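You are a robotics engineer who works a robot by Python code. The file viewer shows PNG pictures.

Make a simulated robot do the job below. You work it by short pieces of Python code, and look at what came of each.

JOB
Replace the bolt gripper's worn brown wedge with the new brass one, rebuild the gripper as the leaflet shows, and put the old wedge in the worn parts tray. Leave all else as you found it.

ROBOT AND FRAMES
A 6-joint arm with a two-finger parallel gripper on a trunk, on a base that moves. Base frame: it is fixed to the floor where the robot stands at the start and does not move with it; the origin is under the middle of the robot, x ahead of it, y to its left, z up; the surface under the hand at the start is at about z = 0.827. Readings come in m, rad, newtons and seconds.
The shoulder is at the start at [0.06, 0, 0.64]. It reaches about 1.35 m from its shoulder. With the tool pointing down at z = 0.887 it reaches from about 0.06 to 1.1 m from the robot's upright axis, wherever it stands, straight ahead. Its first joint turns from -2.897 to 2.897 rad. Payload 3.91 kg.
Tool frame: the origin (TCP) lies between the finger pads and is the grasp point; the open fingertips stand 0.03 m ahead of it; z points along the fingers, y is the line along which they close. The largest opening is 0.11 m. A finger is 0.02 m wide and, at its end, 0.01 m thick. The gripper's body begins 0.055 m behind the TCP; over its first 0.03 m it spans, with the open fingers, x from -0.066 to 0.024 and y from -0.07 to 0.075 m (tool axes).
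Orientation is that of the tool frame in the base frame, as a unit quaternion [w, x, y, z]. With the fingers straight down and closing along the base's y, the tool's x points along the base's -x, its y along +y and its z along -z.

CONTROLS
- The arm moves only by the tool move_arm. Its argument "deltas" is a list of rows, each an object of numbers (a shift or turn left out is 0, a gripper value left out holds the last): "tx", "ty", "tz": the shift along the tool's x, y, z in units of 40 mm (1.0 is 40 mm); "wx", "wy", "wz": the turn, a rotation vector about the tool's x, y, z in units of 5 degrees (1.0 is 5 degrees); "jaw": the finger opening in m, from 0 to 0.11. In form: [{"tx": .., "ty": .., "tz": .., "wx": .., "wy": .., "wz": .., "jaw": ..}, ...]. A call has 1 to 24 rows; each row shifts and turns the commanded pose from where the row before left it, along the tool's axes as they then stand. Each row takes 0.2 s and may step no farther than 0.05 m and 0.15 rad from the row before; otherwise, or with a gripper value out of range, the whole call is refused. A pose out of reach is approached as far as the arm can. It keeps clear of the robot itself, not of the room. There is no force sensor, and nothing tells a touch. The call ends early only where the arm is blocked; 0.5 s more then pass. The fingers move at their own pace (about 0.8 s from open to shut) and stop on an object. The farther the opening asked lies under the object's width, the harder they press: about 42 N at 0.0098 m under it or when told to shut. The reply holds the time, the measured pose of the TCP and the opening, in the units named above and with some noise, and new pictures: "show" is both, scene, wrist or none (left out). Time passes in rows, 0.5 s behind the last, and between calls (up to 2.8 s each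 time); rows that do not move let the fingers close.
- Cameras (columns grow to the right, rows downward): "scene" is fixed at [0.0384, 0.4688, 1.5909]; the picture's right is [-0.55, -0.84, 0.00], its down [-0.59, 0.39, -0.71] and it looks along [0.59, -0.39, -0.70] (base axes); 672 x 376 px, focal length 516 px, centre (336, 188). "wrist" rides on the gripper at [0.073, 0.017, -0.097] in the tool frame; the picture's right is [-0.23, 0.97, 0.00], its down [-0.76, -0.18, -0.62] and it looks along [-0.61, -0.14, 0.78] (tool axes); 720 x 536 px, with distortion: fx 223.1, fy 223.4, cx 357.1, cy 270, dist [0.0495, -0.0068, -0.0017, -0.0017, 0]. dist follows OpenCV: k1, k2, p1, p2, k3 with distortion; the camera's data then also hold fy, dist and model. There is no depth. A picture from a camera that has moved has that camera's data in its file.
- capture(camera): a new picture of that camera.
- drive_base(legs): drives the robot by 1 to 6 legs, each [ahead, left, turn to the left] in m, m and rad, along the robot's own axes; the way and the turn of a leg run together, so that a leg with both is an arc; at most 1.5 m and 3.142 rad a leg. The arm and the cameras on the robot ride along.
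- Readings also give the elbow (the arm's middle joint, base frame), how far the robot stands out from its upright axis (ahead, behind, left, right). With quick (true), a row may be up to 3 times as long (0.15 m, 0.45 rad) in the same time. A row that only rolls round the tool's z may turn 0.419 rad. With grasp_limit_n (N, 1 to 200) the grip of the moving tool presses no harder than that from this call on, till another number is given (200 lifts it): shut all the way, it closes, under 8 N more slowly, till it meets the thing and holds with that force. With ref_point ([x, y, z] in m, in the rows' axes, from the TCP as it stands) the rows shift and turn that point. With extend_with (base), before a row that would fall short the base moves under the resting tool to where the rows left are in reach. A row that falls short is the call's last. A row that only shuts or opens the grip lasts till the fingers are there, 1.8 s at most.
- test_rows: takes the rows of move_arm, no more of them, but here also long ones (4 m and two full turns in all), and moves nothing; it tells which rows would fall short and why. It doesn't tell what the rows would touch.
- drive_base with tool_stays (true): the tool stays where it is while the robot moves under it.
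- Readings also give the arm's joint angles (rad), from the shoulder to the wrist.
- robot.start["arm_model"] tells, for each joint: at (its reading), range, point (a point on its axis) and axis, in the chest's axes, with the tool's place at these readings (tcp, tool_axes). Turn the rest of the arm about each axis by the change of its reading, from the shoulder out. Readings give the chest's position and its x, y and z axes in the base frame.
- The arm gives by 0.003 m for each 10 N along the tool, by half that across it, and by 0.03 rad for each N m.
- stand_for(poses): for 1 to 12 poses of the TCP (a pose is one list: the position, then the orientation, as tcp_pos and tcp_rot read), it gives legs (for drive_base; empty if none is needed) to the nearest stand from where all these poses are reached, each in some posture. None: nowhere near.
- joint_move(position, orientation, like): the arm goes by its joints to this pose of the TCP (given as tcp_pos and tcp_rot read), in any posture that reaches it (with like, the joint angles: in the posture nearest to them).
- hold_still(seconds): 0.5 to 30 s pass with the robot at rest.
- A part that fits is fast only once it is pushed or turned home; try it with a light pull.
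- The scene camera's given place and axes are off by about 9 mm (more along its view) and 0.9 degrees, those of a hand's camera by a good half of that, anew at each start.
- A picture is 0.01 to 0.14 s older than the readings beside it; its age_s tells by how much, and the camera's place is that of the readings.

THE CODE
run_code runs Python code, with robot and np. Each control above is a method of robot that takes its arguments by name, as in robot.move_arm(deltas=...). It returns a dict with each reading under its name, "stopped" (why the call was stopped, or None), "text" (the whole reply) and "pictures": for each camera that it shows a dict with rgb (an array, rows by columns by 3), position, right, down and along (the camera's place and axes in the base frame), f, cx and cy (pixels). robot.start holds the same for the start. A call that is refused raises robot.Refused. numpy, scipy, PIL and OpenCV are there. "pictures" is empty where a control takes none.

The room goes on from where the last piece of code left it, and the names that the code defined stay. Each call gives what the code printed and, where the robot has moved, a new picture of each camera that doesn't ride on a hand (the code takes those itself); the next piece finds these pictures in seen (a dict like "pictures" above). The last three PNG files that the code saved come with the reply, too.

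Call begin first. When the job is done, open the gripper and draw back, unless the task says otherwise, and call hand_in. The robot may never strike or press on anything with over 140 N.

Request:
begin()

```text
The code runs in /workdir/runs/start0.
time_s: 0.0
tcp_pos: [0.5973, -0.2835, 1.08]
tcp_rot: [-0.001, 0.0, 1.0, 0.002]
finger_gap: 0.1101
joint angles: [0.487, 0.019, 0.0, 1.534, 0.0, 1.587, -0.487]
elbow: [0.109, -0.0292, 1.231]
robot x, y, heading: [0.0018, 0.0018, -0.002]
stands out: [0.702, 0.305, 0.305, 0.354]
chest position: [0.0622, -0.0008, 0.6397]
chest axes: [[1.0, 0.0, -0.0029], [0.0, 1.0, 0.001], [0.0029, -0.001, 1.0]]
at 0 s; pictures: scene
```

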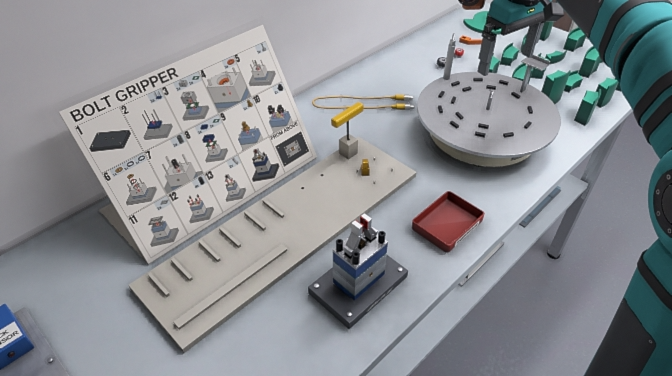

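```python
from PIL import Image
import cv2
print(robot.start.keys())
print(robot.start['arm_model'])
print(robot.start['text'] if 'text' in robot.start else '')
r=robot.capture(camera='wrist')
print(r['text'])
p=r['pictures']['wrist']
print({k:v for k,v in p.items() if k!='rgb'})
Image.fromarray(p['rgb']).save('w.png')
s=robot.start['pictures']['scene']
print({k:v for k,v in s.items() if k!='rgb'})
Image.fromarray(s['rgb']).resize((2016,1128),Image.LANCZOS).save('s.png')
```

```text
dict_keys(['stopped', 'text', 'time_s', 'tcp_pos', 'tcp_rot', 'finger_gap', 'joint angles', 'elbow', 'robot x, y, heading', 'stands out', 'chest position', 'chest axes', 'pictures', 'arm_model'])
{'at': [0.48695, 0.01937, 0.0, 1.53397, 0.00087, 1.58668, -0.48695], 'range': [[-2.86234, 2.86234], [-1.46608, 2.05949], [0.0, 0.0], [0.03491, 2.56563], [-2.86234, 2.86234], [-2.00713, 2.00713], [-3.00197, 3.00197]], 'point': [[-0.0014, 0.0005, -0.1493], [-0.0018, 0.0006, 0.0007], [0.0007, -0.0008, 0.1785], [0.0474, -0.0257, 0.5927], [0.2013, -0.1072, 0.6425], [0.5301, -0.2813, 0.6501], [0.5304, -0.2814, 0.5801]], 'axis': [[0.0029, -0.001, -1.0], [0.4679, 0.8838, 0.0004], [0.0, 0.0, 0.0], [0.4679, 0.8838, 0.0004], [0.8836, -0.4678, 0.0205], [0.4679, 0.8838, 0.0012], [0.0047, -0.0011, -1.0]], 'slides': [False, False, False, False, False, False, False], 'tcp': [0.5311, -0.2815, 0.4451], 'tool_axes': [[-1.0, -0.0001, -0.0047], [-0.0001, 1.0, -0.0011], [0.0047, -0.0011, -1.0]]}
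time_s: 0.0
tcp_pos: [0.5973, -0.2835, 1.08]
tcp_rot: [-0.001, 0.0, 1.0, 0.002]
finger_gap: 0.1101
joint angles: [0.487, 0.019, 0.0, 1.534, 0.0, 1.587, -0.487]
elbow: [0.109, -0.0292, 1.231]
robot x, y, heading: [0.0018, 0.0018, -0.002]
stands out: [0.702, 0.305, 0.305, 0.354]
chest position: [0.0622, -0.0008, 0.6397]
chest axes: [[1.0, 0.0, -0.0029], [0.0, 1.0, 0.001], [0.0029, -0.001, 1.0]]
taken
{'position': array([ 0.5228, -0.2671,  1.179 ]), 'right': array([ 0.2279,  0.9737, -0.0011]), 'down': array([ 0.7625, -0.1777,  0.6221]), 'along': array([ 0.6056, -0.1426, -0.7829]), 'f': 223.1, 'cx': 357.1, 'cy': 270.0, 'fy': 223.4, 'dist': array([ 0.0495, -0.0068, -0.0017, -0.0017,  0.    ]), 'model': 'radial', 'age_s': 0.053}
{'position': array([0.0384, 0.4688, 1.5909]), 'right': array([-0.5485, -0.8362,  0.    ]), 'down': array([-0.5885,  0.3861, -0.7104]), 'along': array([ 0.594 , -0.3896, -0.7038]), 'f': 516.5, 'cx': 336.0, 'cy': 188.0, 'age_s': 0.029}
at 0 s; pictures: w.png
```

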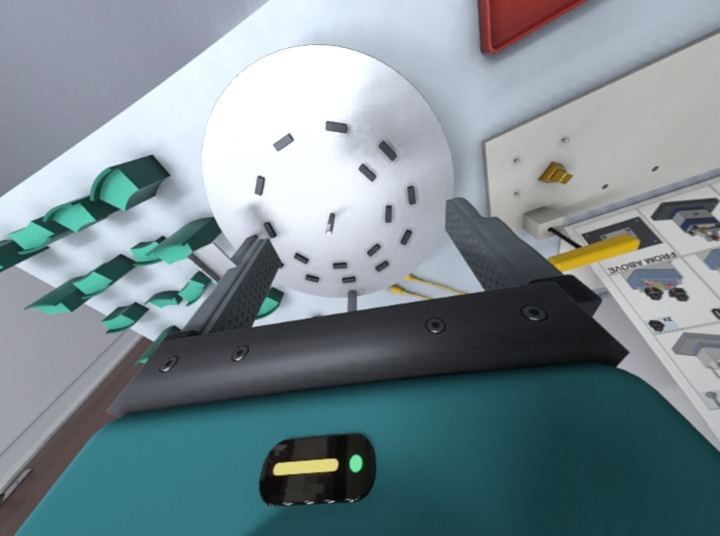

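View /workdir/runs/start0/s.png

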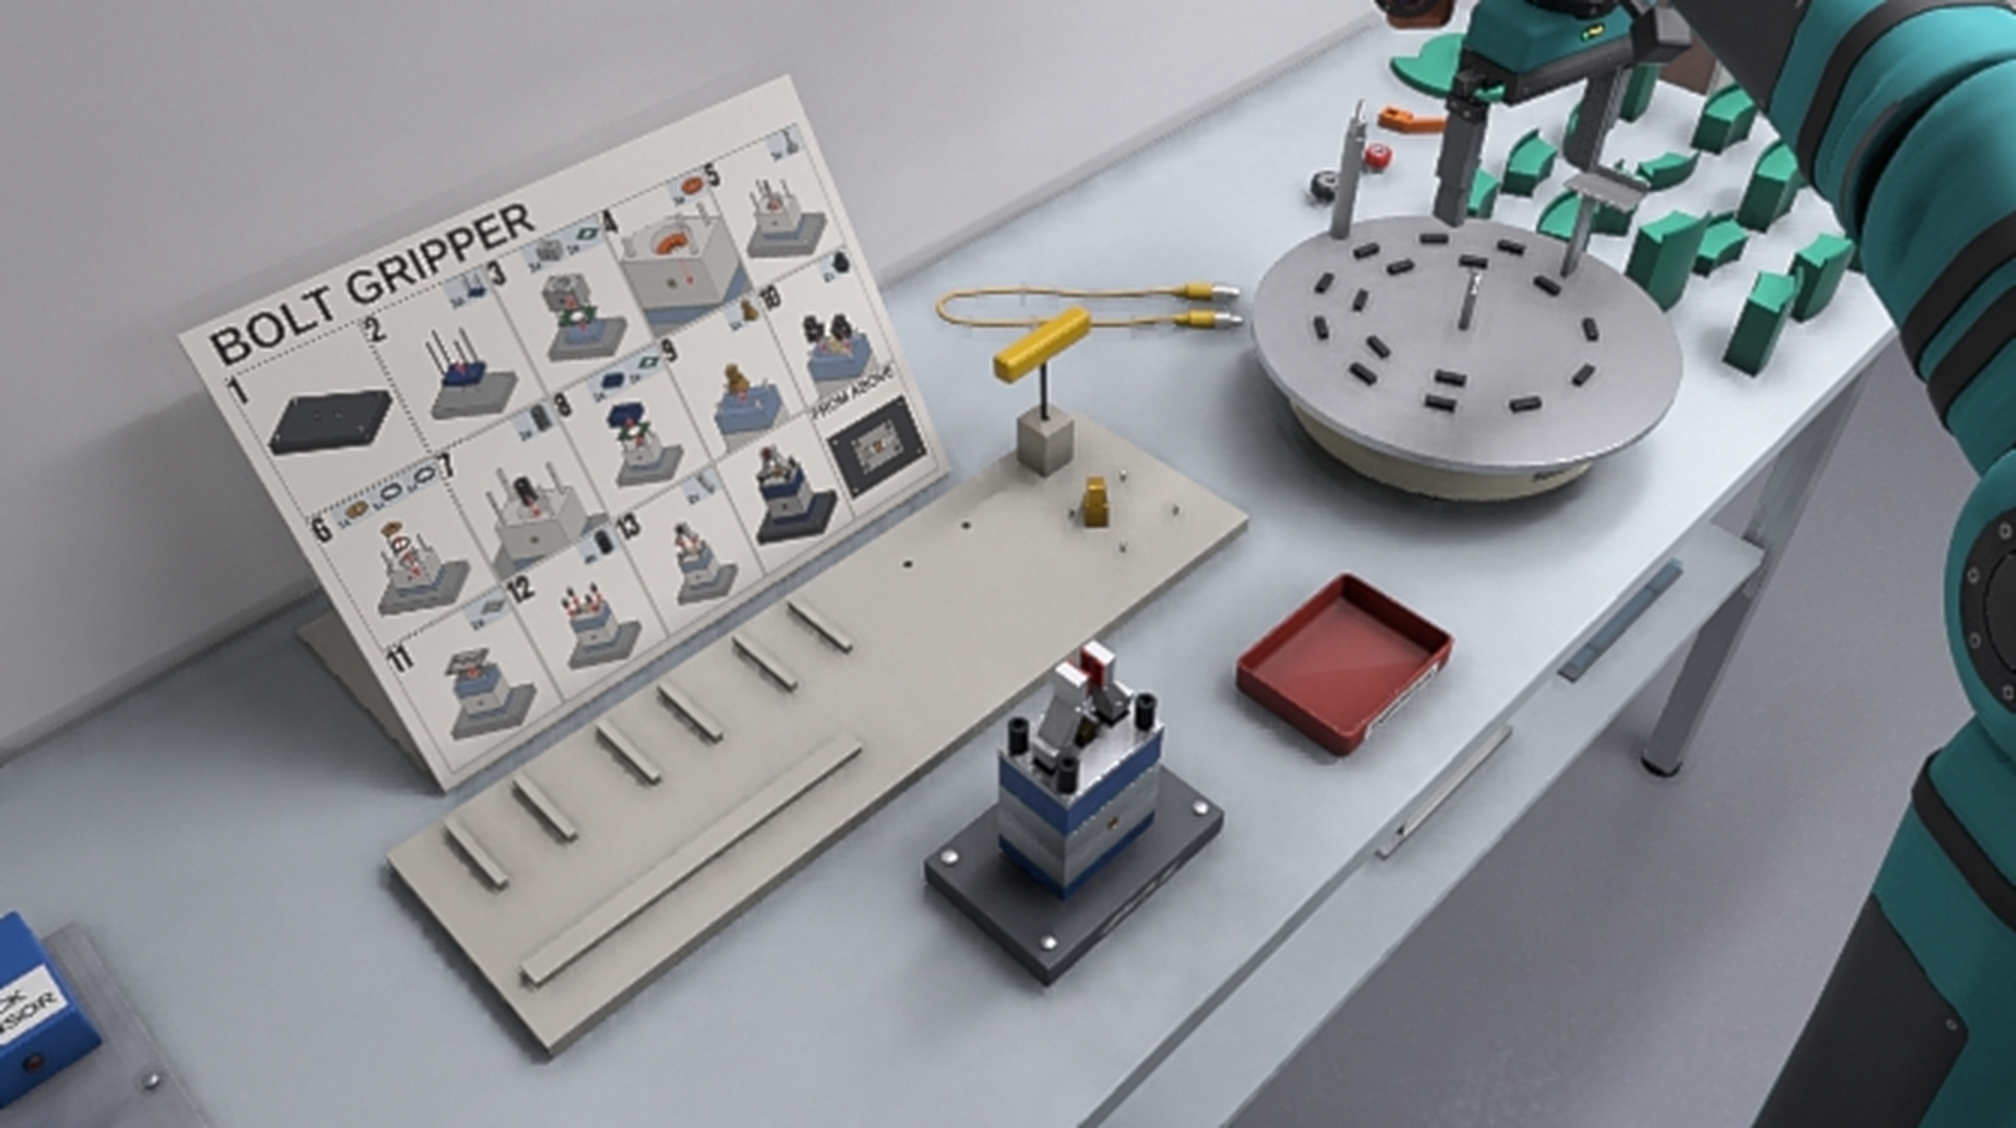

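```python
from scipy.spatial.transform import Rotation as Rot
import time
def q2R(q): return Rot.from_quat([q[1],q[2],q[3],q[0]]).as_matrix()
def R2q(R):
    q=Rot.from_matrix(R).as_quat(); return [q[3],q[0],q[1],q[2]]
def camK(p):
    K=np.array([[p['f'],0,p['cx']],[0,p.get('fy',p['f']),p['cy']],[0,0,1.]])
    d=np.array(p.get('dist',np.zeros(5)),float)
    Rc=np.array([p['right'],p['down'],p['along']],float).T
    U,_,Vt=np.linalg.svd(Rc); Rc=U@Vt
    return K,d,Rc,np.array(p['position'],float)
def ray(p,u,v):
    K,d,Rc,c=camK(p)
    n=cv2.undistortPointsIter(np.array([[[u,v]]],float),K,d,None,None,(3,100,1e-9))[0,0]
    r=Rc@np.array([n[0],n[1],1]); return c,r/np.linalg.norm(r)
def onz(p,u,v,z):
    c,r=ray(p,u,v); return c+r*(z-c[2])/r[2]
def proj(p,X):
    K,d,Rc,c=camK(p)
    X=np.atleast_2d(np.array(X,float))
    uv,_=cv2.projectPoints((X-c)@Rc,np.zeros(3),np.zeros(3),K,d)
    return uv[:,0,:]
def tri(obs):
    A=np.zeros((3,3));b=np.zeros(3);rs=[]
    for p,u,v in obs:
        c,r=ray(p,u,v);M=np.eye(3)-np.outer(r,r);A+=M;b+=M@c;rs.append((c,M))
    X=np.linalg.solve(A,b)
    return X,[round(float(np.linalg.norm(M@(X-c)))*1000,2) for c,M in rs]
np.set_printoptions(precision=4,suppress=True,linewidth=150)
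S0=robot.start['pictures']['scene']
for n,(u,v) in dict(matA=(388,860),matB=(550,1050),matC=(1248,520),leafL=(445,795),leafR=(950,478),baseL=(925,880),baseF=(1047,985),baseR=(1223,830),tray=(1345,680),wedge=(1096,520),key=(1045,460),edge1=(1080,1125),edge2=(1890,330),disc=(1465,420)).items():
    print(n,onz(S0,u/3,v/3,0.827))
```

```text
matA [0.6763 0.4858 0.827 ]
matB [0.5096 0.4512 0.827 ]
matC [ 0.6259 -0.1235  0.827 ]
leafL [0.704  0.4421 0.827 ]
leafR [0.7825 0.0322 0.827 ]
baseL [0.4915 0.2293 0.827 ]
baseF [0.3964 0.2084 0.827 ]
baseR [0.424  0.0624 0.827 ]
tray [ 0.473  -0.0787  0.827 ]
wedge [ 0.686  -0.0319  0.827 ]
key [ 0.7607 -0.0382  0.827 ]
edge1 [0.3209 0.2393 0.827 ]
edge2 [ 0.513  -0.7142  0.827 ]
disc [ 0.6216 -0.3362  0.827 ]
at 0 s; pictures: none, as the robot has not moved
```

```python
YAW=np.radians(11.2)
def Rz(a): return Rot.from_rotvec([0,0,a]).as_matrix()
Rd=np.array([[-1,0,0],[0,1,0],[0,0,-1.]])
ea=Rz(YAW)[:,0]; eb=Rz(YAW)[:,1]; ez=np.array([0,0,1.])
def onplane(p,u,v,P,n):
    c,r=ray(p,u,v); return c+r*((P-c)@n)/(r@n)
LL=onz(S0,445/3,795/3,.827);LR=onz(S0,950/3,478/3,.827)
TL=onplane(S0,180/3,335/3,LL,eb);TR=onplane(S0,790/3,75/3,LR,eb)
print(TL,TR,(TL-LL)@ea,(TL-LL)[2],(TR-LR)@ea,(TR-LR)[2])
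last=r
def upd(r):
    global last
    last=r
    if r['stopped']: print('STOPPED',r['stopped'])
    return r
def pose():
    return np.array(last['tcp_pos'],float),q2R(last['tcp_rot'])
def mkrows(P0,R0,P1,R1,step=0.04,astep=0.12,jaw=None):
    rv=Rot.from_matrix(R0.T@R1).as_rotvec()
    n=int(max(1,np.ceil(np.linalg.norm(P1-P0)/step),np.ceil(np.linalg.norm(rv)/astep)))
    rows=[];R=R0.copy()
    for i in range(n):
        d=R.T@((P1-P0)/n)/0.04; w=np.degrees(rv/n)/5
        row=dict(tx=d[0],ty=d[1],tz=d[2],wx=w[0],wy=w[1],wz=w[2])
        row={k:float(v) for k,v in row.items()}
        if jaw is not None: row['jaw']=jaw
        rows.append(row); R=R@Rot.from_rotvec(rv/n).as_matrix()
    return rows
def run(rows,**kw):
    for i in range(0,len(rows),24):
        r=upd(robot.move_arm(deltas=rows[i:i+24],**kw))
        if r['stopped']: break
    return r
def goto(P,R=None,step=0.04,astep=0.12,jaw=None,**kw):
    P0,R0=pose()
    if R is None: R=R0
    r=run(mkrows(P0,R0,np.array(P,float),R,step,astep,jaw),**kw)
    P1,R1=pose()
    print('at',P1,'err mm',(P1-P)*1000,'rot err deg',np.degrees(Rot.from_matrix(R1@R.T).as_rotvec()).round(2),'gap',last['finger_gap'])
    return r
pics={}
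def snap(name,scale=2,crop=None,cam='wrist'):
    r=upd(robot.capture(camera=cam)); p=r['pictures'][cam]; p['tcp']=pose(); p['gap']=r['finger_gap']; pics[name]=p
    Image.fromarray(p['rgb']).save(f'/workdir/runs/start0/raw_{name}.jpg',quality=98)
    if scale: show(p,name,scale,crop)
    return p
def show(p,name,scale=2,crop=None):
    im=Image.fromarray(p['rgb'])
    if crop: im=im.crop(crop)
    im.resize((int(im.width*scale),int(im.height*scale)),Image.LANCZOS).save(name+'.png')
RT=Rz(YAW)@Rd
goto([0.6,-0.2835,1.17],RT)
goto([0.66,0.22,1.17],RT)
print(last['text'])
snap('a1');
```

```text
[0.8392 0.4689 1.0986] [0.9264 0.0607 1.0938] 0.13782269617592838 0.2715789495136286 0.14670285712413988 0.266835429505079
Traceback (most recent call last):
  File "code3", line 53, in <module>
    goto([0.6,-0.2835,1.17],RT)
    ~~~~^^^^^^^^^^^^^^^^^^^^^^^
  File "code3", line 36, in goto
    P0,R0=pose()
          ~~~~^^
  File "code3", line 18, in pose
    return np.array(last['tcp_pos'],float),q2R(last['tcp_rot'])
                    ~~~~^^^^^^^^^^^
KeyError: 'tcp_pos'
at 0 s; pictures: none, as the robot has not moved
```

```python
print(r.keys())
last=robot.start
def snap(name,scale=2,crop=None,cam='wrist'):
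    r=robot.capture(camera=cam); p=r['pictures'][cam]; p['tcp']=pose(); p['gap']=last['finger_gap']; pics[name]=p
    Image.fromarray(p['rgb']).save(f'/workdir/runs/start0/raw_{name}.jpg',quality=98)
    if scale: show(p,name,scale,crop)
    return p
goto([0.6,-0.2835,1.17],RT)
goto([0.66,0.22,1.17],RT)
print(last['text'])
snap('a1');
```

```text
dict_keys(['stopped', 'text', 'taken', 'pictures'])
at [ 0.5989 -0.2818  1.1734] err mm [-1.1  1.7  3.4] rot err deg [-0.1  -0.13  0.05] gap 0.1101
at [0.6618 0.2188 1.1662] err mm [ 1.8 -1.2 -3.8] rot err deg [-0.34 -0.03 -0.06] gap 0.1101
time_s: 5.7
tcp_pos: [0.6618, 0.2188, 1.1662]
tcp_rot: [0.0, -0.097, 0.995, -0.003]
finger_gap: 0.1101
joint angles: [-0.351, 0.101, 0.0, 1.281, -0.005, 1.756, 0.154]
elbow: [0.1618, 0.0354, 1.2252]
joints allow a turn about the tool's z of: [2.793, -2.967]
robot x, y, heading: [0.0018, 0.0018, -0.002]
stands out: [0.759, 0.305, 0.329, 0.305]
chest position: [0.0623, 0.0009, 0.6389]
chest axes: [[1.0, 0.0001, -0.0033], [-0.0001, 1.0, -0.0008], [0.0033, 0.0008, 1.0]]
at 6 s; pictures: scene, a1.png
```

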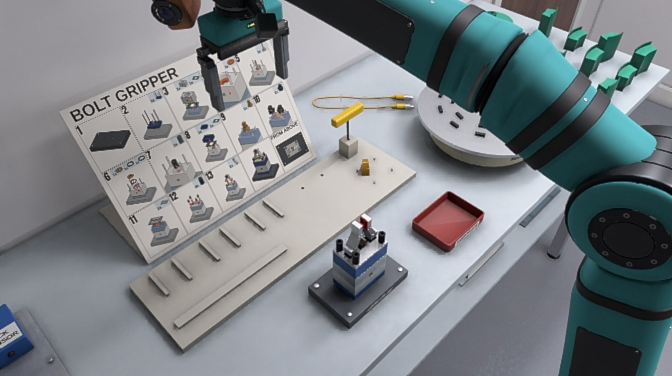

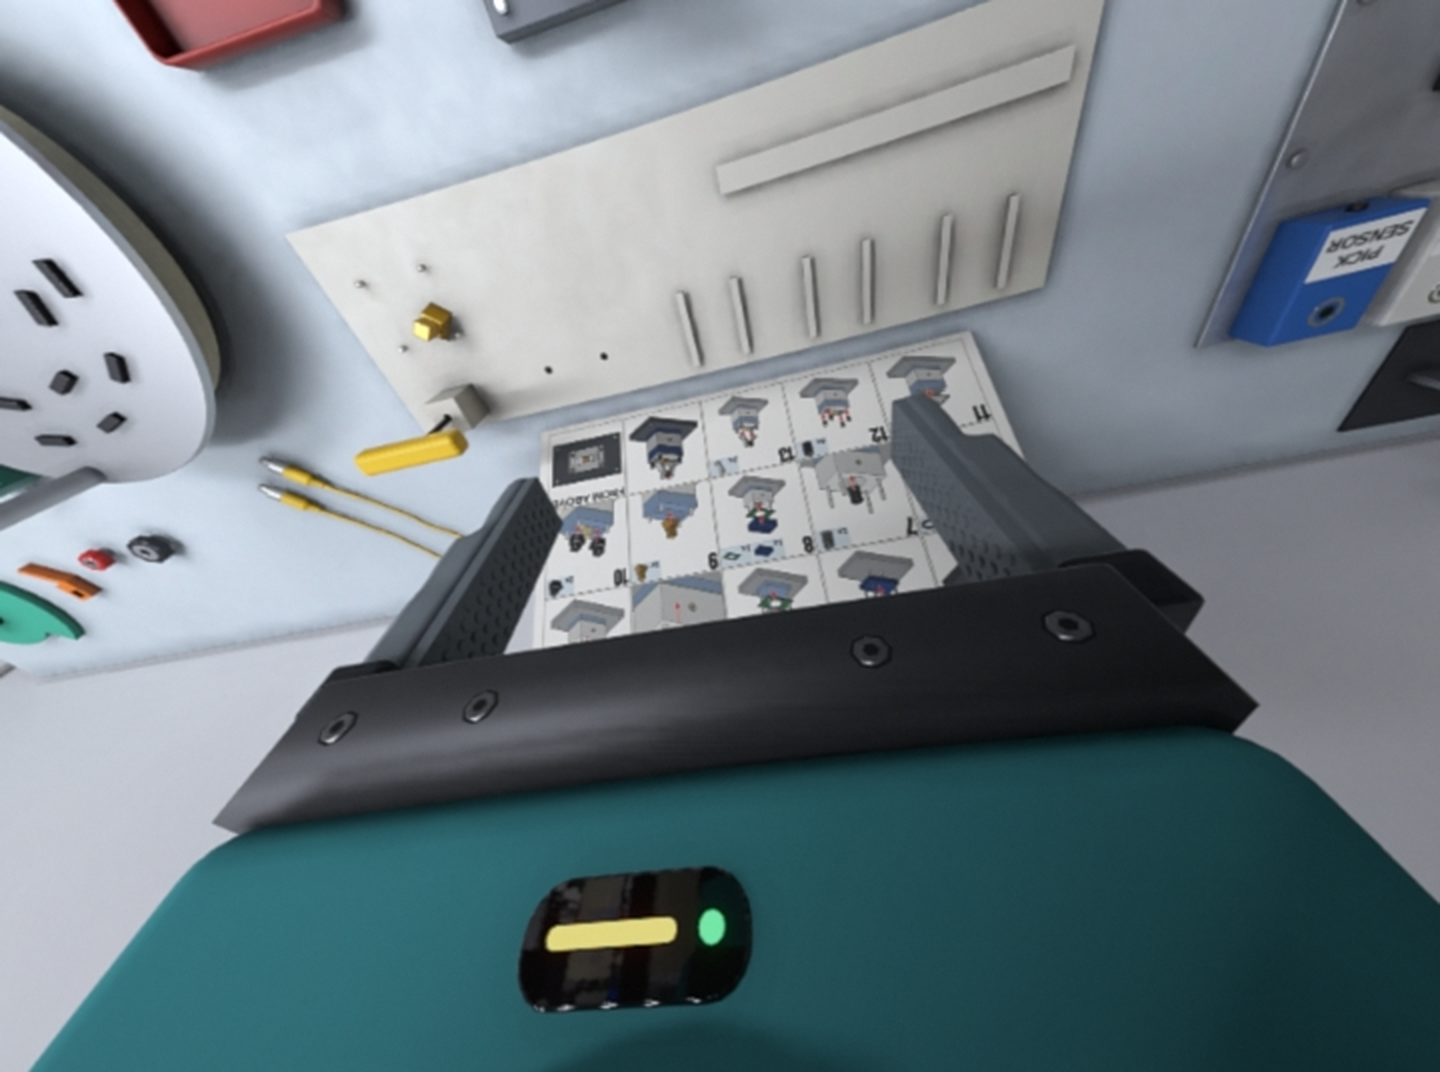

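```python
for i in range(6):
    r=upd(robot.hold_still(seconds=0.5)); print(r['tcp_pos'],r['tcp_rot'],r['joint angles'],r['chest position'])
p=pics['a1']
print(tri([(p,972/2,333/2),(S0,445/3,795/3)]))
print(tri([(p,540/2,433/2),(S0,950/3,478/3)]))
print(tri([(p,287/2,236/2),(S0,1248/3,517/3)]))
print(tri([(p,1043/2,287/2),(S0,388/3,858/3)]))
print(tri([(p,548/2,370/2),(S0,966/3,525/3)]))
print(tri([(p,604/2,356/2),(S0,908/3,564/3)]))
print(type(r['tcp_pos']),repr(r['tcp_rot']))
```

```text
[0.6618, 0.2188, 1.1662] [0.0, -0.097, 0.995, -0.003] [-0.351, 0.101, 0.0, 1.281, -0.005, 1.756, 0.154] [0.0623, 0.001, 0.6389]
[0.6618, 0.2188, 1.1662] [0.0, -0.097, 0.995, -0.003] [-0.351, 0.101, 0.0, 1.281, -0.005, 1.756, 0.154] [0.0623, 0.001, 0.6389]
[0.6617, 0.2188, 1.1662] [0.0, -0.097, 0.995, -0.003] [-0.351, 0.101, 0.0, 1.281, -0.005, 1.756, 0.154] [0.0623, 0.001, 0.6389]
[0.6617, 0.2188, 1.1662] [0.0, -0.097, 0.995, -0.003] [-0.351, 0.101, 0.0, 1.281, -0.005, 1.756, 0.154] [0.0623, 0.001, 0.6389]
[0.6618, 0.2188, 1.1662] [0.0, -0.097, 0.995, -0.003] [-0.351, 0.101, 0.0, 1.281, -0.005, 1.756, 0.154] [0.0623, 0.001, 0.6389]
[0.6618, 0.2189, 1.1662] [0.0, -0.097, 0.995, -0.003] [-0.351, 0.101, 0.0, 1.281, -0.005, 1.756, 0.154] [0.0623, 0.001, 0.6389]
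(array([0.7012, 0.4434, 0.8324]), [1.79, 1.79])
(array([0.7874, 0.0296, 0.822 ]), [0.29, 0.29])
(array([ 0.6177, -0.1117,  0.8384]), [3.94, 3.94])
(array([0.6681, 0.4856, 0.8394]), [0.84, 0.84])
(array([0.7155, 0.0626, 0.8462]), [2.56, 2.56])
(array([0.7042, 0.1162, 0.847 ]), [2.23, 2.23])
<class 'list'> [0.0, -0.097, 0.995, -0.003]
at 9 s; pictures: scene
```

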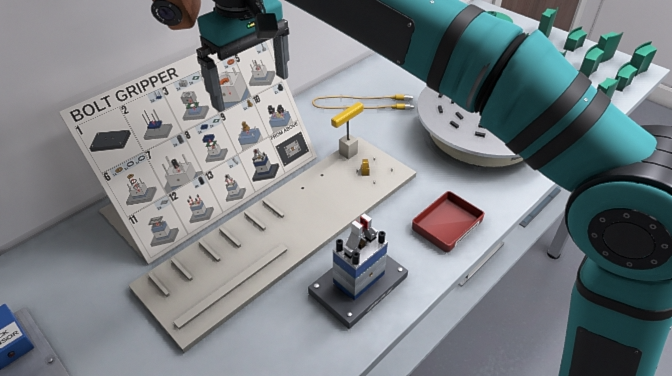

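```python
def Rax(ax,deg): return Rot.from_rotvec(np.array(ax,float)*np.radians(deg)).as_matrix()
CAM=np.array([0.073,0.017,-0.097])
def show(p,name,scale=2,crop=None,flip=None):
    im=Image.fromarray(p['rgb'])
    if crop: im=im.crop(crop)
    if flip: im=im.rotate(180)
    im.resize((int(im.width*scale),int(im.height*scale)),Image.LANCZOS).save(name+'.png')
lean=np.radians(28)
Ln=-np.cos(lean)*ea+np.sin(lean)*ez; Lu=np.sin(lean)*ea+np.cos(lean)*ez; L0=np.array([0.702,0.443,0.828])
def Lpt(s,t): return L0-eb*s+Lu*t
RL=Rax(eb,-50)@RT
print(RL[:,2])
c=Lpt(0.21,0.17)+Ln*0.23
P=c-RL@CAM; print(P,c)
goto([P[0],P[1],1.17],RL)
goto(P,RL)
print(last['text'])
p=snap('l0',0); show(p,'l0',2.5,(0,0,720,340),True)
```

```text
[ 0.7515  0.1488 -0.6428]
[0.7441 0.2199 1.0797] [0.6219 0.2131 1.0861]
at [0.7414 0.2202 1.1736] err mm [-2.692   0.2727  3.6   ] rot err deg [ 0.27  0.35 -0.17] gap 0.1101
at [0.745  0.2205 1.0761] err mm [ 0.908   0.5727 -3.5504] rot err deg [-0.07 -0.2   0.41] gap 0.1101
time_s: 12.0
tcp_pos: [0.745, 0.2205, 1.0761]
tcp_rot: [0.422, -0.092, 0.901, 0.042]
finger_gap: 0.1101
joint angles: [-0.344, -0.061, 0.0, 1.761, -0.202, 0.578, 0.26]
elbow: [0.069, 0.0049, 1.233]
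joints allow a turn about the tool's z of: [2.618, -3.142]
robot x, y, heading: [0.0018, 0.0018, -0.002]
stands out: [0.785, 0.305, 0.306, 0.305]
chest position: [0.0619, 0.0008, 0.6389]
chest axes: [[1.0, 0.0, -0.0027], [0.0, 1.0, -0.0006], [0.0027, 0.0006, 1.0]]
at 12 s; pictures: scene, l0.png
```

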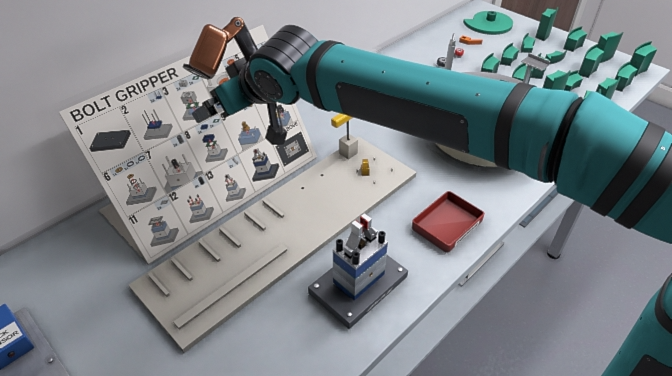

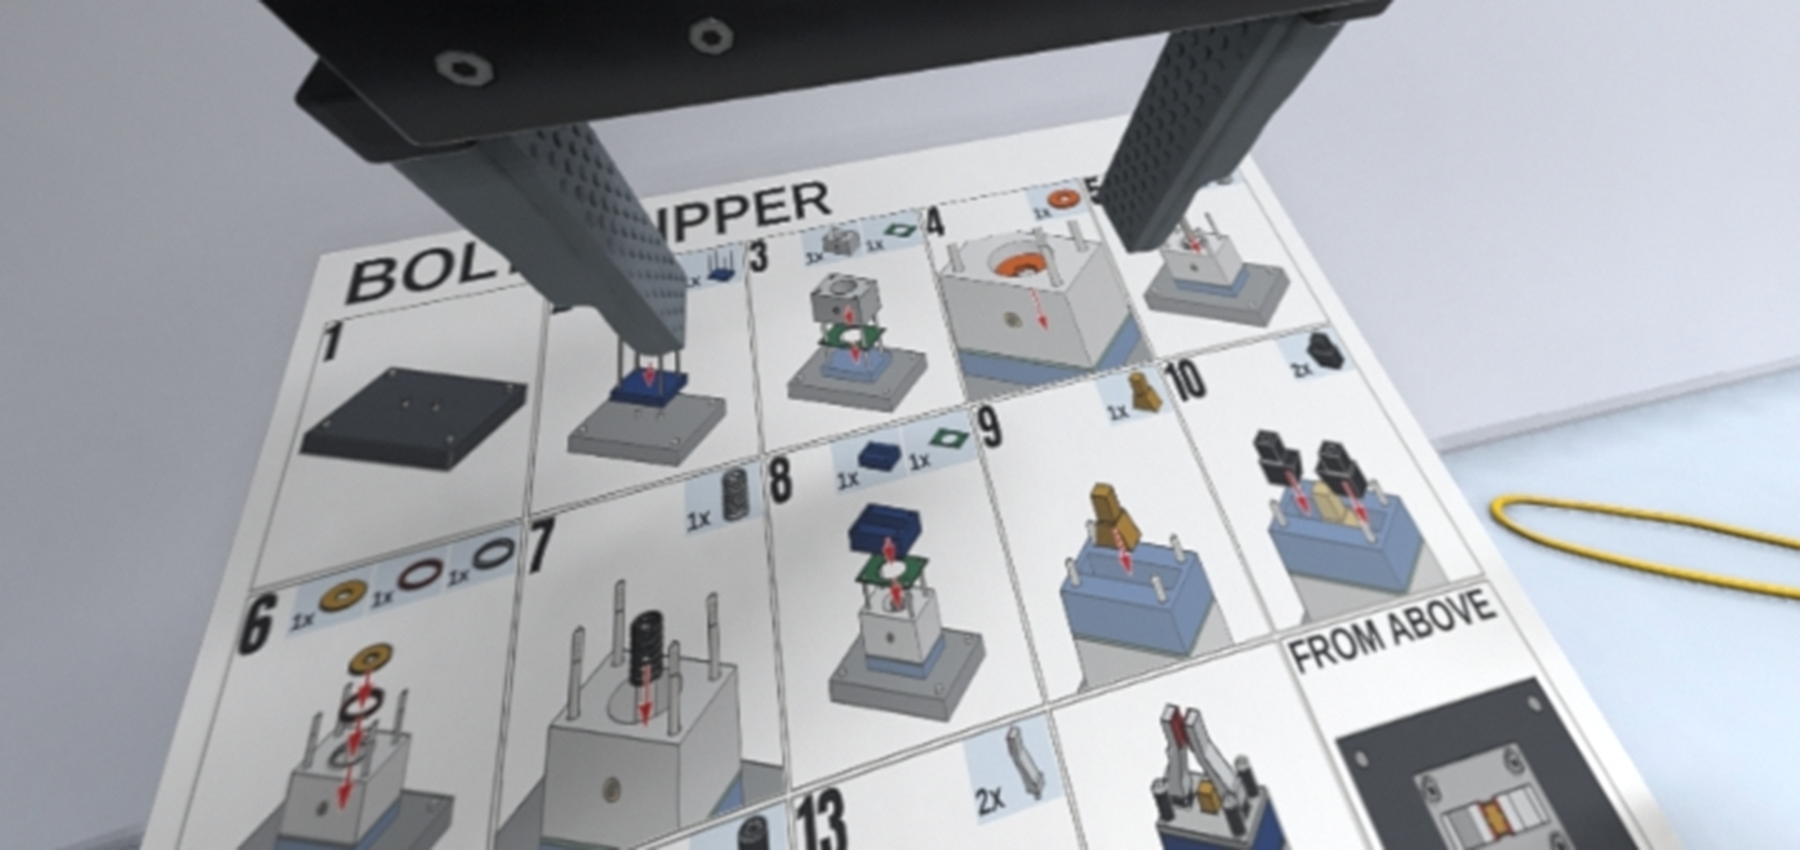

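```python
p=pics['l0']
f=lambda x,y:(720-x/2.5-.5,340-y/2.5-.5)
print(tri([(p,*f(322,253)),(S0,180/3,335/3)]))
X,e=tri([(p,*f(1480,582)),(pics['a1'],543/2,492/2)]);print(X,e,(X-L0)@Ln)
X,e=tri([(p,*f(1277,632)),(pics['a1'],629/2,496/2)]);print(X,e,(X-L0)@Ln)
X,e=tri([(p,*f(1047,705)),(pics['a1'],712/2,481/2)]);print(X,e,(X-L0)@Ln)
X,e=tri([(p,*f(978,403)),(pics['a1'],724/2,570/2)]);print(X,e,(X-L0)@Ln)
def rect(p,O,ex,ey,w,h,res=0.0002,name=None,grid=None):
    # picture of plane: O top-left, ex right, ey down
    nx,ny=int(w/res),int(h/res)
    gx,gy=np.meshgrid(np.arange(0,nx+8,8),np.arange(0,ny+8,8))
    X=O+gx.reshape(-1,1)*res*ex+gy.reshape(-1,1)*res*ey
    uv=proj(p,X).reshape(gx.shape+(2,)).astype(np.float32)
    xx,yy=np.meshgrid(np.arange(nx,dtype=np.float32)/8,np.arange(ny,dtype=np.float32)/8)
    from scipy.ndimage import map_coordinates
    mu=map_coordinates(uv[...,0],[yy,xx],order=1);mv=map_coordinates(uv[...,1],[yy,xx],order=1)
    im=cv2.remap(p['rgb'],mu,mv,cv2.INTER_CUBIC)
    if name: Image.fromarray(im).save(name+'.png')
    return im
rect(p,Lpt(-0.01,0.32),-eb,-Lu,0.45,0.33,0.0003,'l0r');
```

```text
(array([0.8479, 0.4706, 1.0889]), [4.04, 4.04])
[0.7995 0.069  0.9268] [8.17, 8.17] 0.026087284076212254
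[0.8112 0.133  0.9104] [0.22, 0.22] -0.0027399647573635236
[0.802  0.2108 0.9029] [0.35, 0.35] -0.011647940473849032
[0.8423 0.218  0.982 ] [2.5, 2.5] -0.010658599943659308
at 12 s; pictures: l0r.png
```

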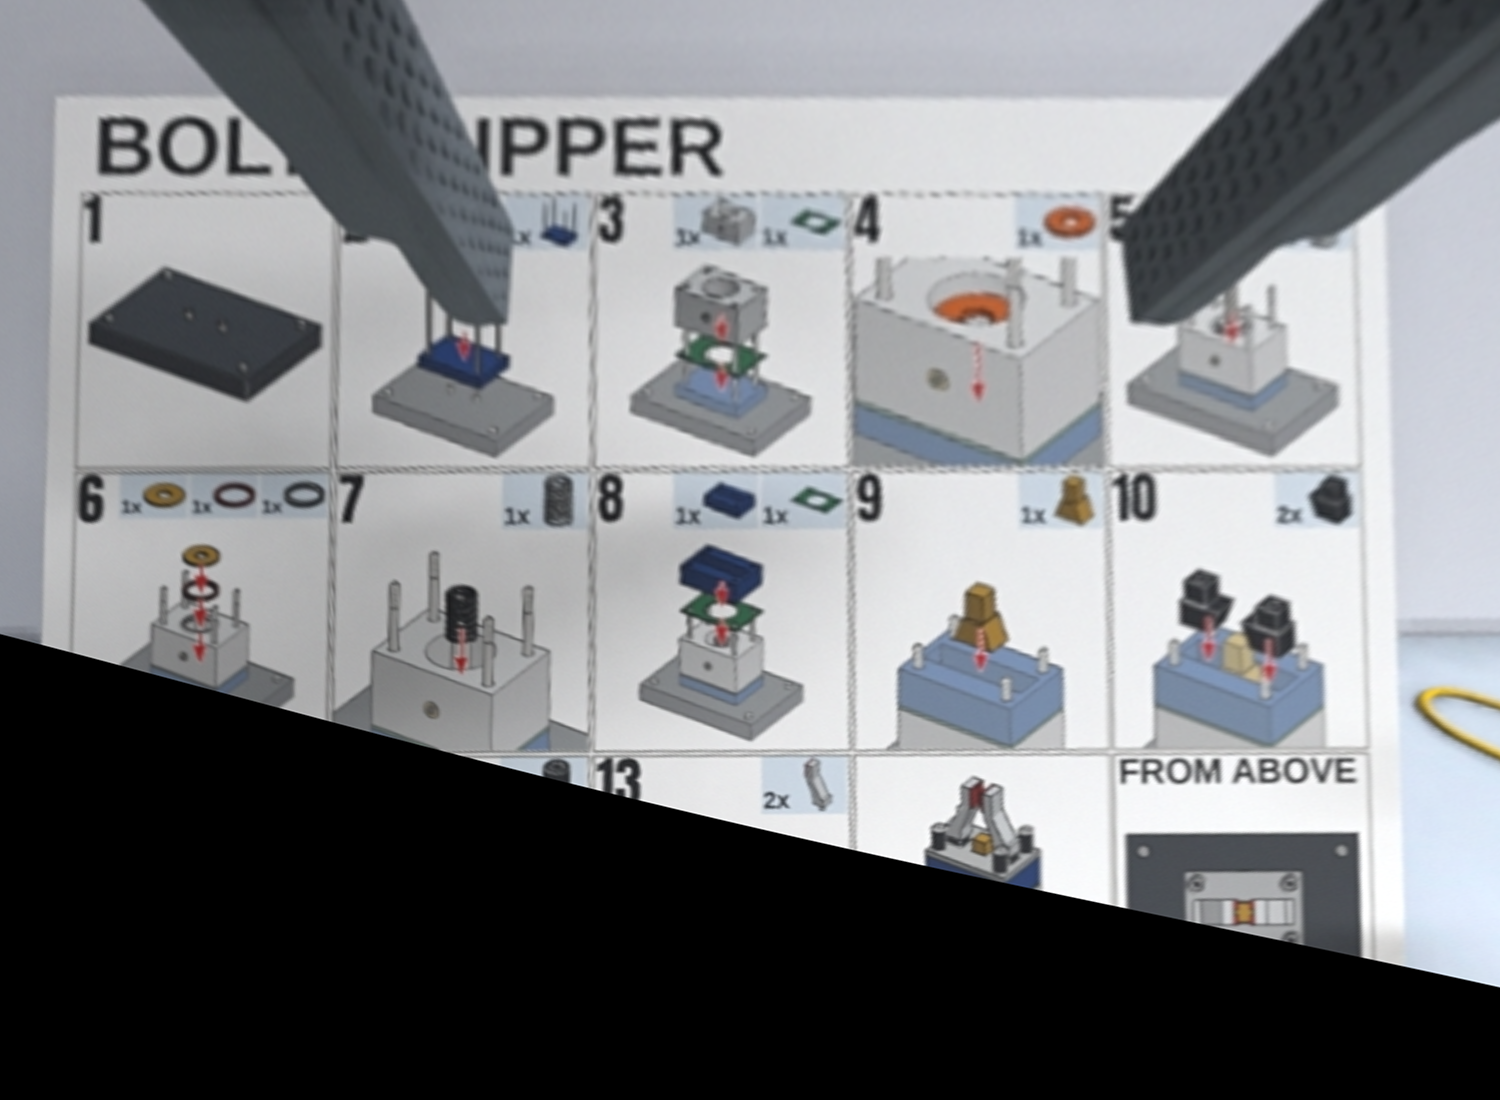

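```python
ims=[]
for nm,s,t in [('l1',0.31,0.165),('l2',0.31,0.085),('l3',0.19,0.085),('l4',0.08,0.085)]:
    c=Lpt(s,t)+Ln*0.165
    P=c-RL@CAM
    goto(P,RL,step=0.03)
    snap(nm,0)
L0=L0-Ln*0.008
rect(pics['l1'],Lpt(0.23,0.19),-eb,-Lu,0.18,0.11,0.00012,'l1r');
rect(pics['l2'],Lpt(0.23,0.11),-eb,-Lu,0.18,0.11,0.00012,'l2r');
a=rect(pics['l4'],Lpt(0.0,0.11),-eb,-Lu,0.16,0.11,0.00014);
b=rect(pics['l3'],Lpt(0.16,0.11),-eb,-Lu,0.09,0.11,0.00014);
Image.fromarray(np.hstack([a,b])).save('l3r.png')
```

```text
at [0.8206 0.1303 1.0455] err mm [ 3.0886 -2.2233  0.78  ] rot err deg [-0.05 -0.05  0.04] gap 0.1101
at [0.7785 0.1261 0.9751] err mm [-2.169   0.8717  1.0158] rot err deg [-0.09 -0.2  -0.1 ] gap 0.1101
at [0.7556 0.2437 0.9744] err mm [-1.7608  0.7571  0.3158] rot err deg [-0.04  0.32 -0.31] gap 0.1101
at [0.7362 0.3478 0.9716] err mm [ 0.2049 -3.048  -2.4842] rot err deg [0.25 0.09 0.19] gap 0.1101
at 18 s; pictures: scene, l1r.png, l2r.png, l3r.png
```

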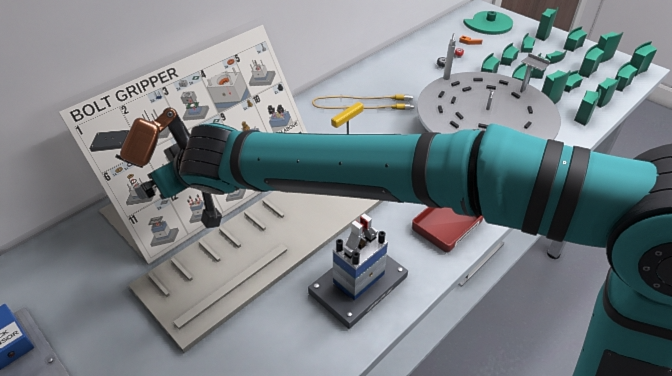

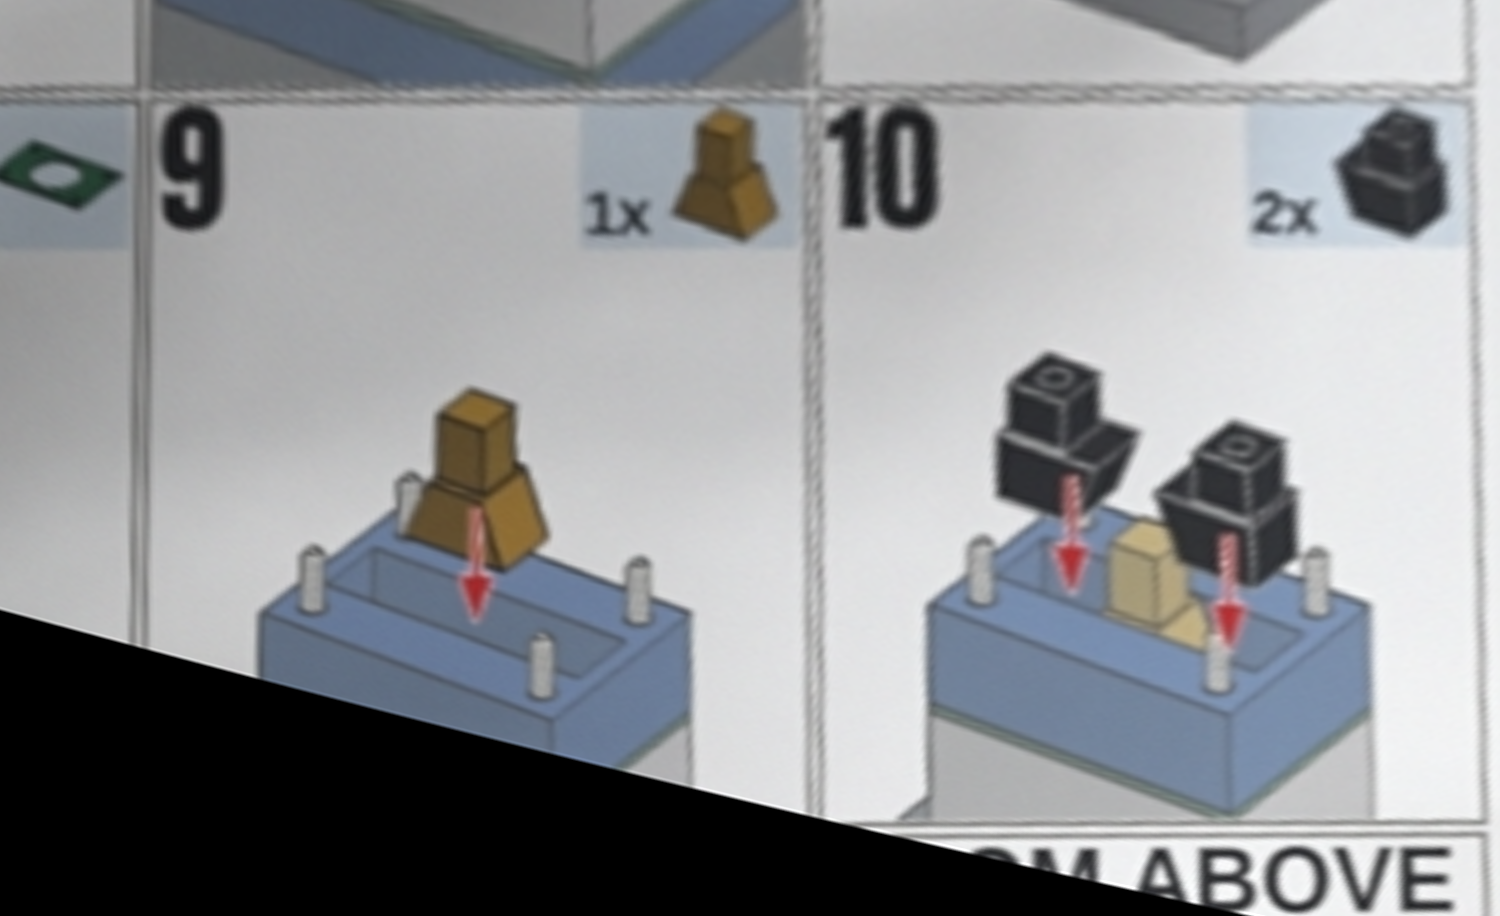

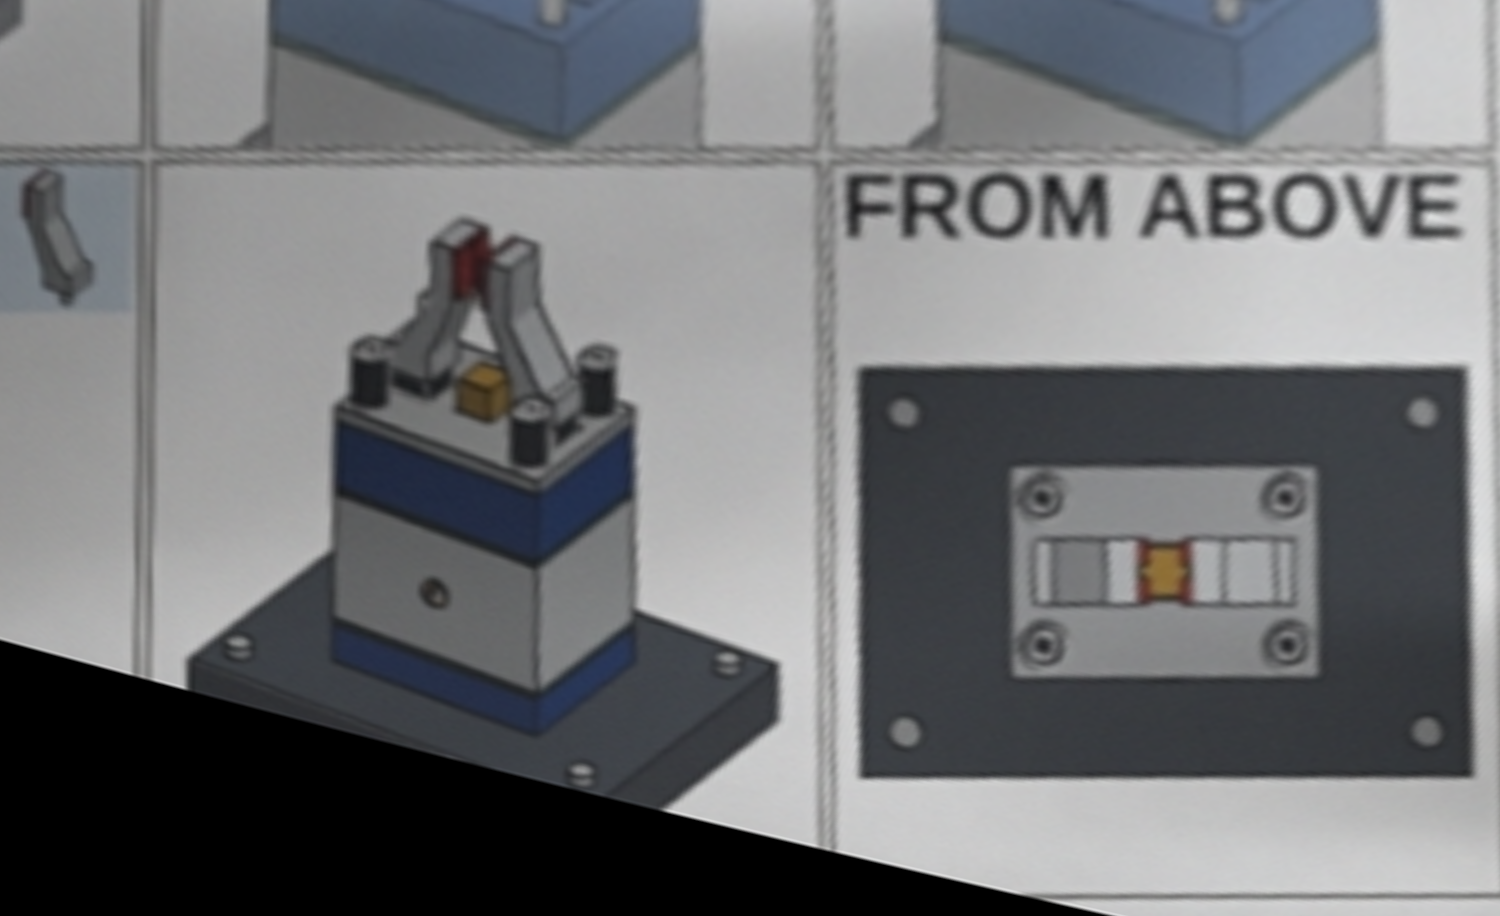

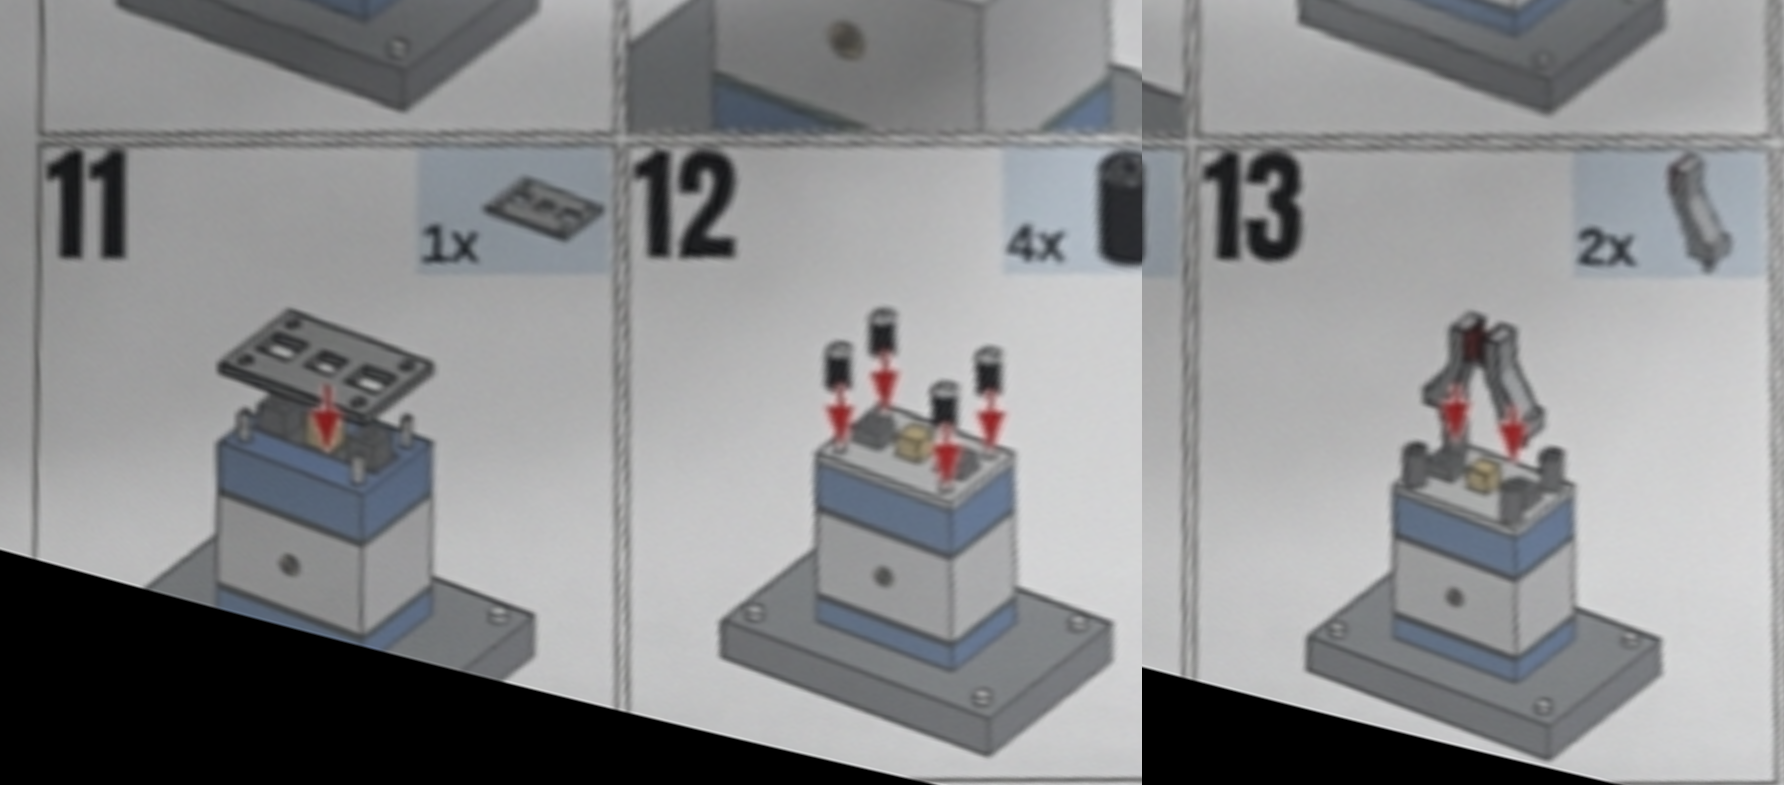

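```python
P,R=pose()
goto(P+Ln*0.08+ez*0.08,RL)
goto([0.6,0.25,1.15],RT)
G0=np.array([0.458,0.146,0.0])
goto(G0+ea*0.03+ez*1.1,RT)
p=snap('g0',0); show(p,'g0',2.5,(0,0,720,340),True)
print(last['text'])
```

```text
at [0.6696 0.3376 1.0901] err mm [2.6906 3.5199 0.9423] rot err deg [ 0.03 -0.29  0.2 ] gap 0.1101
at [0.5974 0.25   1.1515] err mm [-2.6  0.   1.5] rot err deg [-0.14  0.22  0.05] gap 0.1101
at [0.4844 0.1508 1.0988] err mm [-3.0287 -1.027  -1.2   ] rot err deg [-0.22 -0.14 -0.42] gap 0.1101
time_s: 23.2
tcp_pos: [0.4844, 0.1508, 1.0988]
tcp_rot: [0.001, -0.094, 0.996, -0.002]
finger_gap: 0.1101
joint angles: [-0.344, -0.237, 0.0, 1.749, -0.003, 1.627, 0.155]
elbow: [-0.0291, -0.0335, 1.2272]
joints allow a turn about the tool's z of: [2.793, -3.142]
robot x, y, heading: [0.0018, 0.0018, -0.002]
stands out: [0.584, 0.305, 0.305, 0.305]
chest position: [0.0601, -0.001, 0.6388]
chest axes: [[1.0, 0.0, -0.0019], [0.0, 1.0, -0.0003], [0.0019, 0.0003, 1.0]]
at 23 s; pictures: scene, g0.png
```

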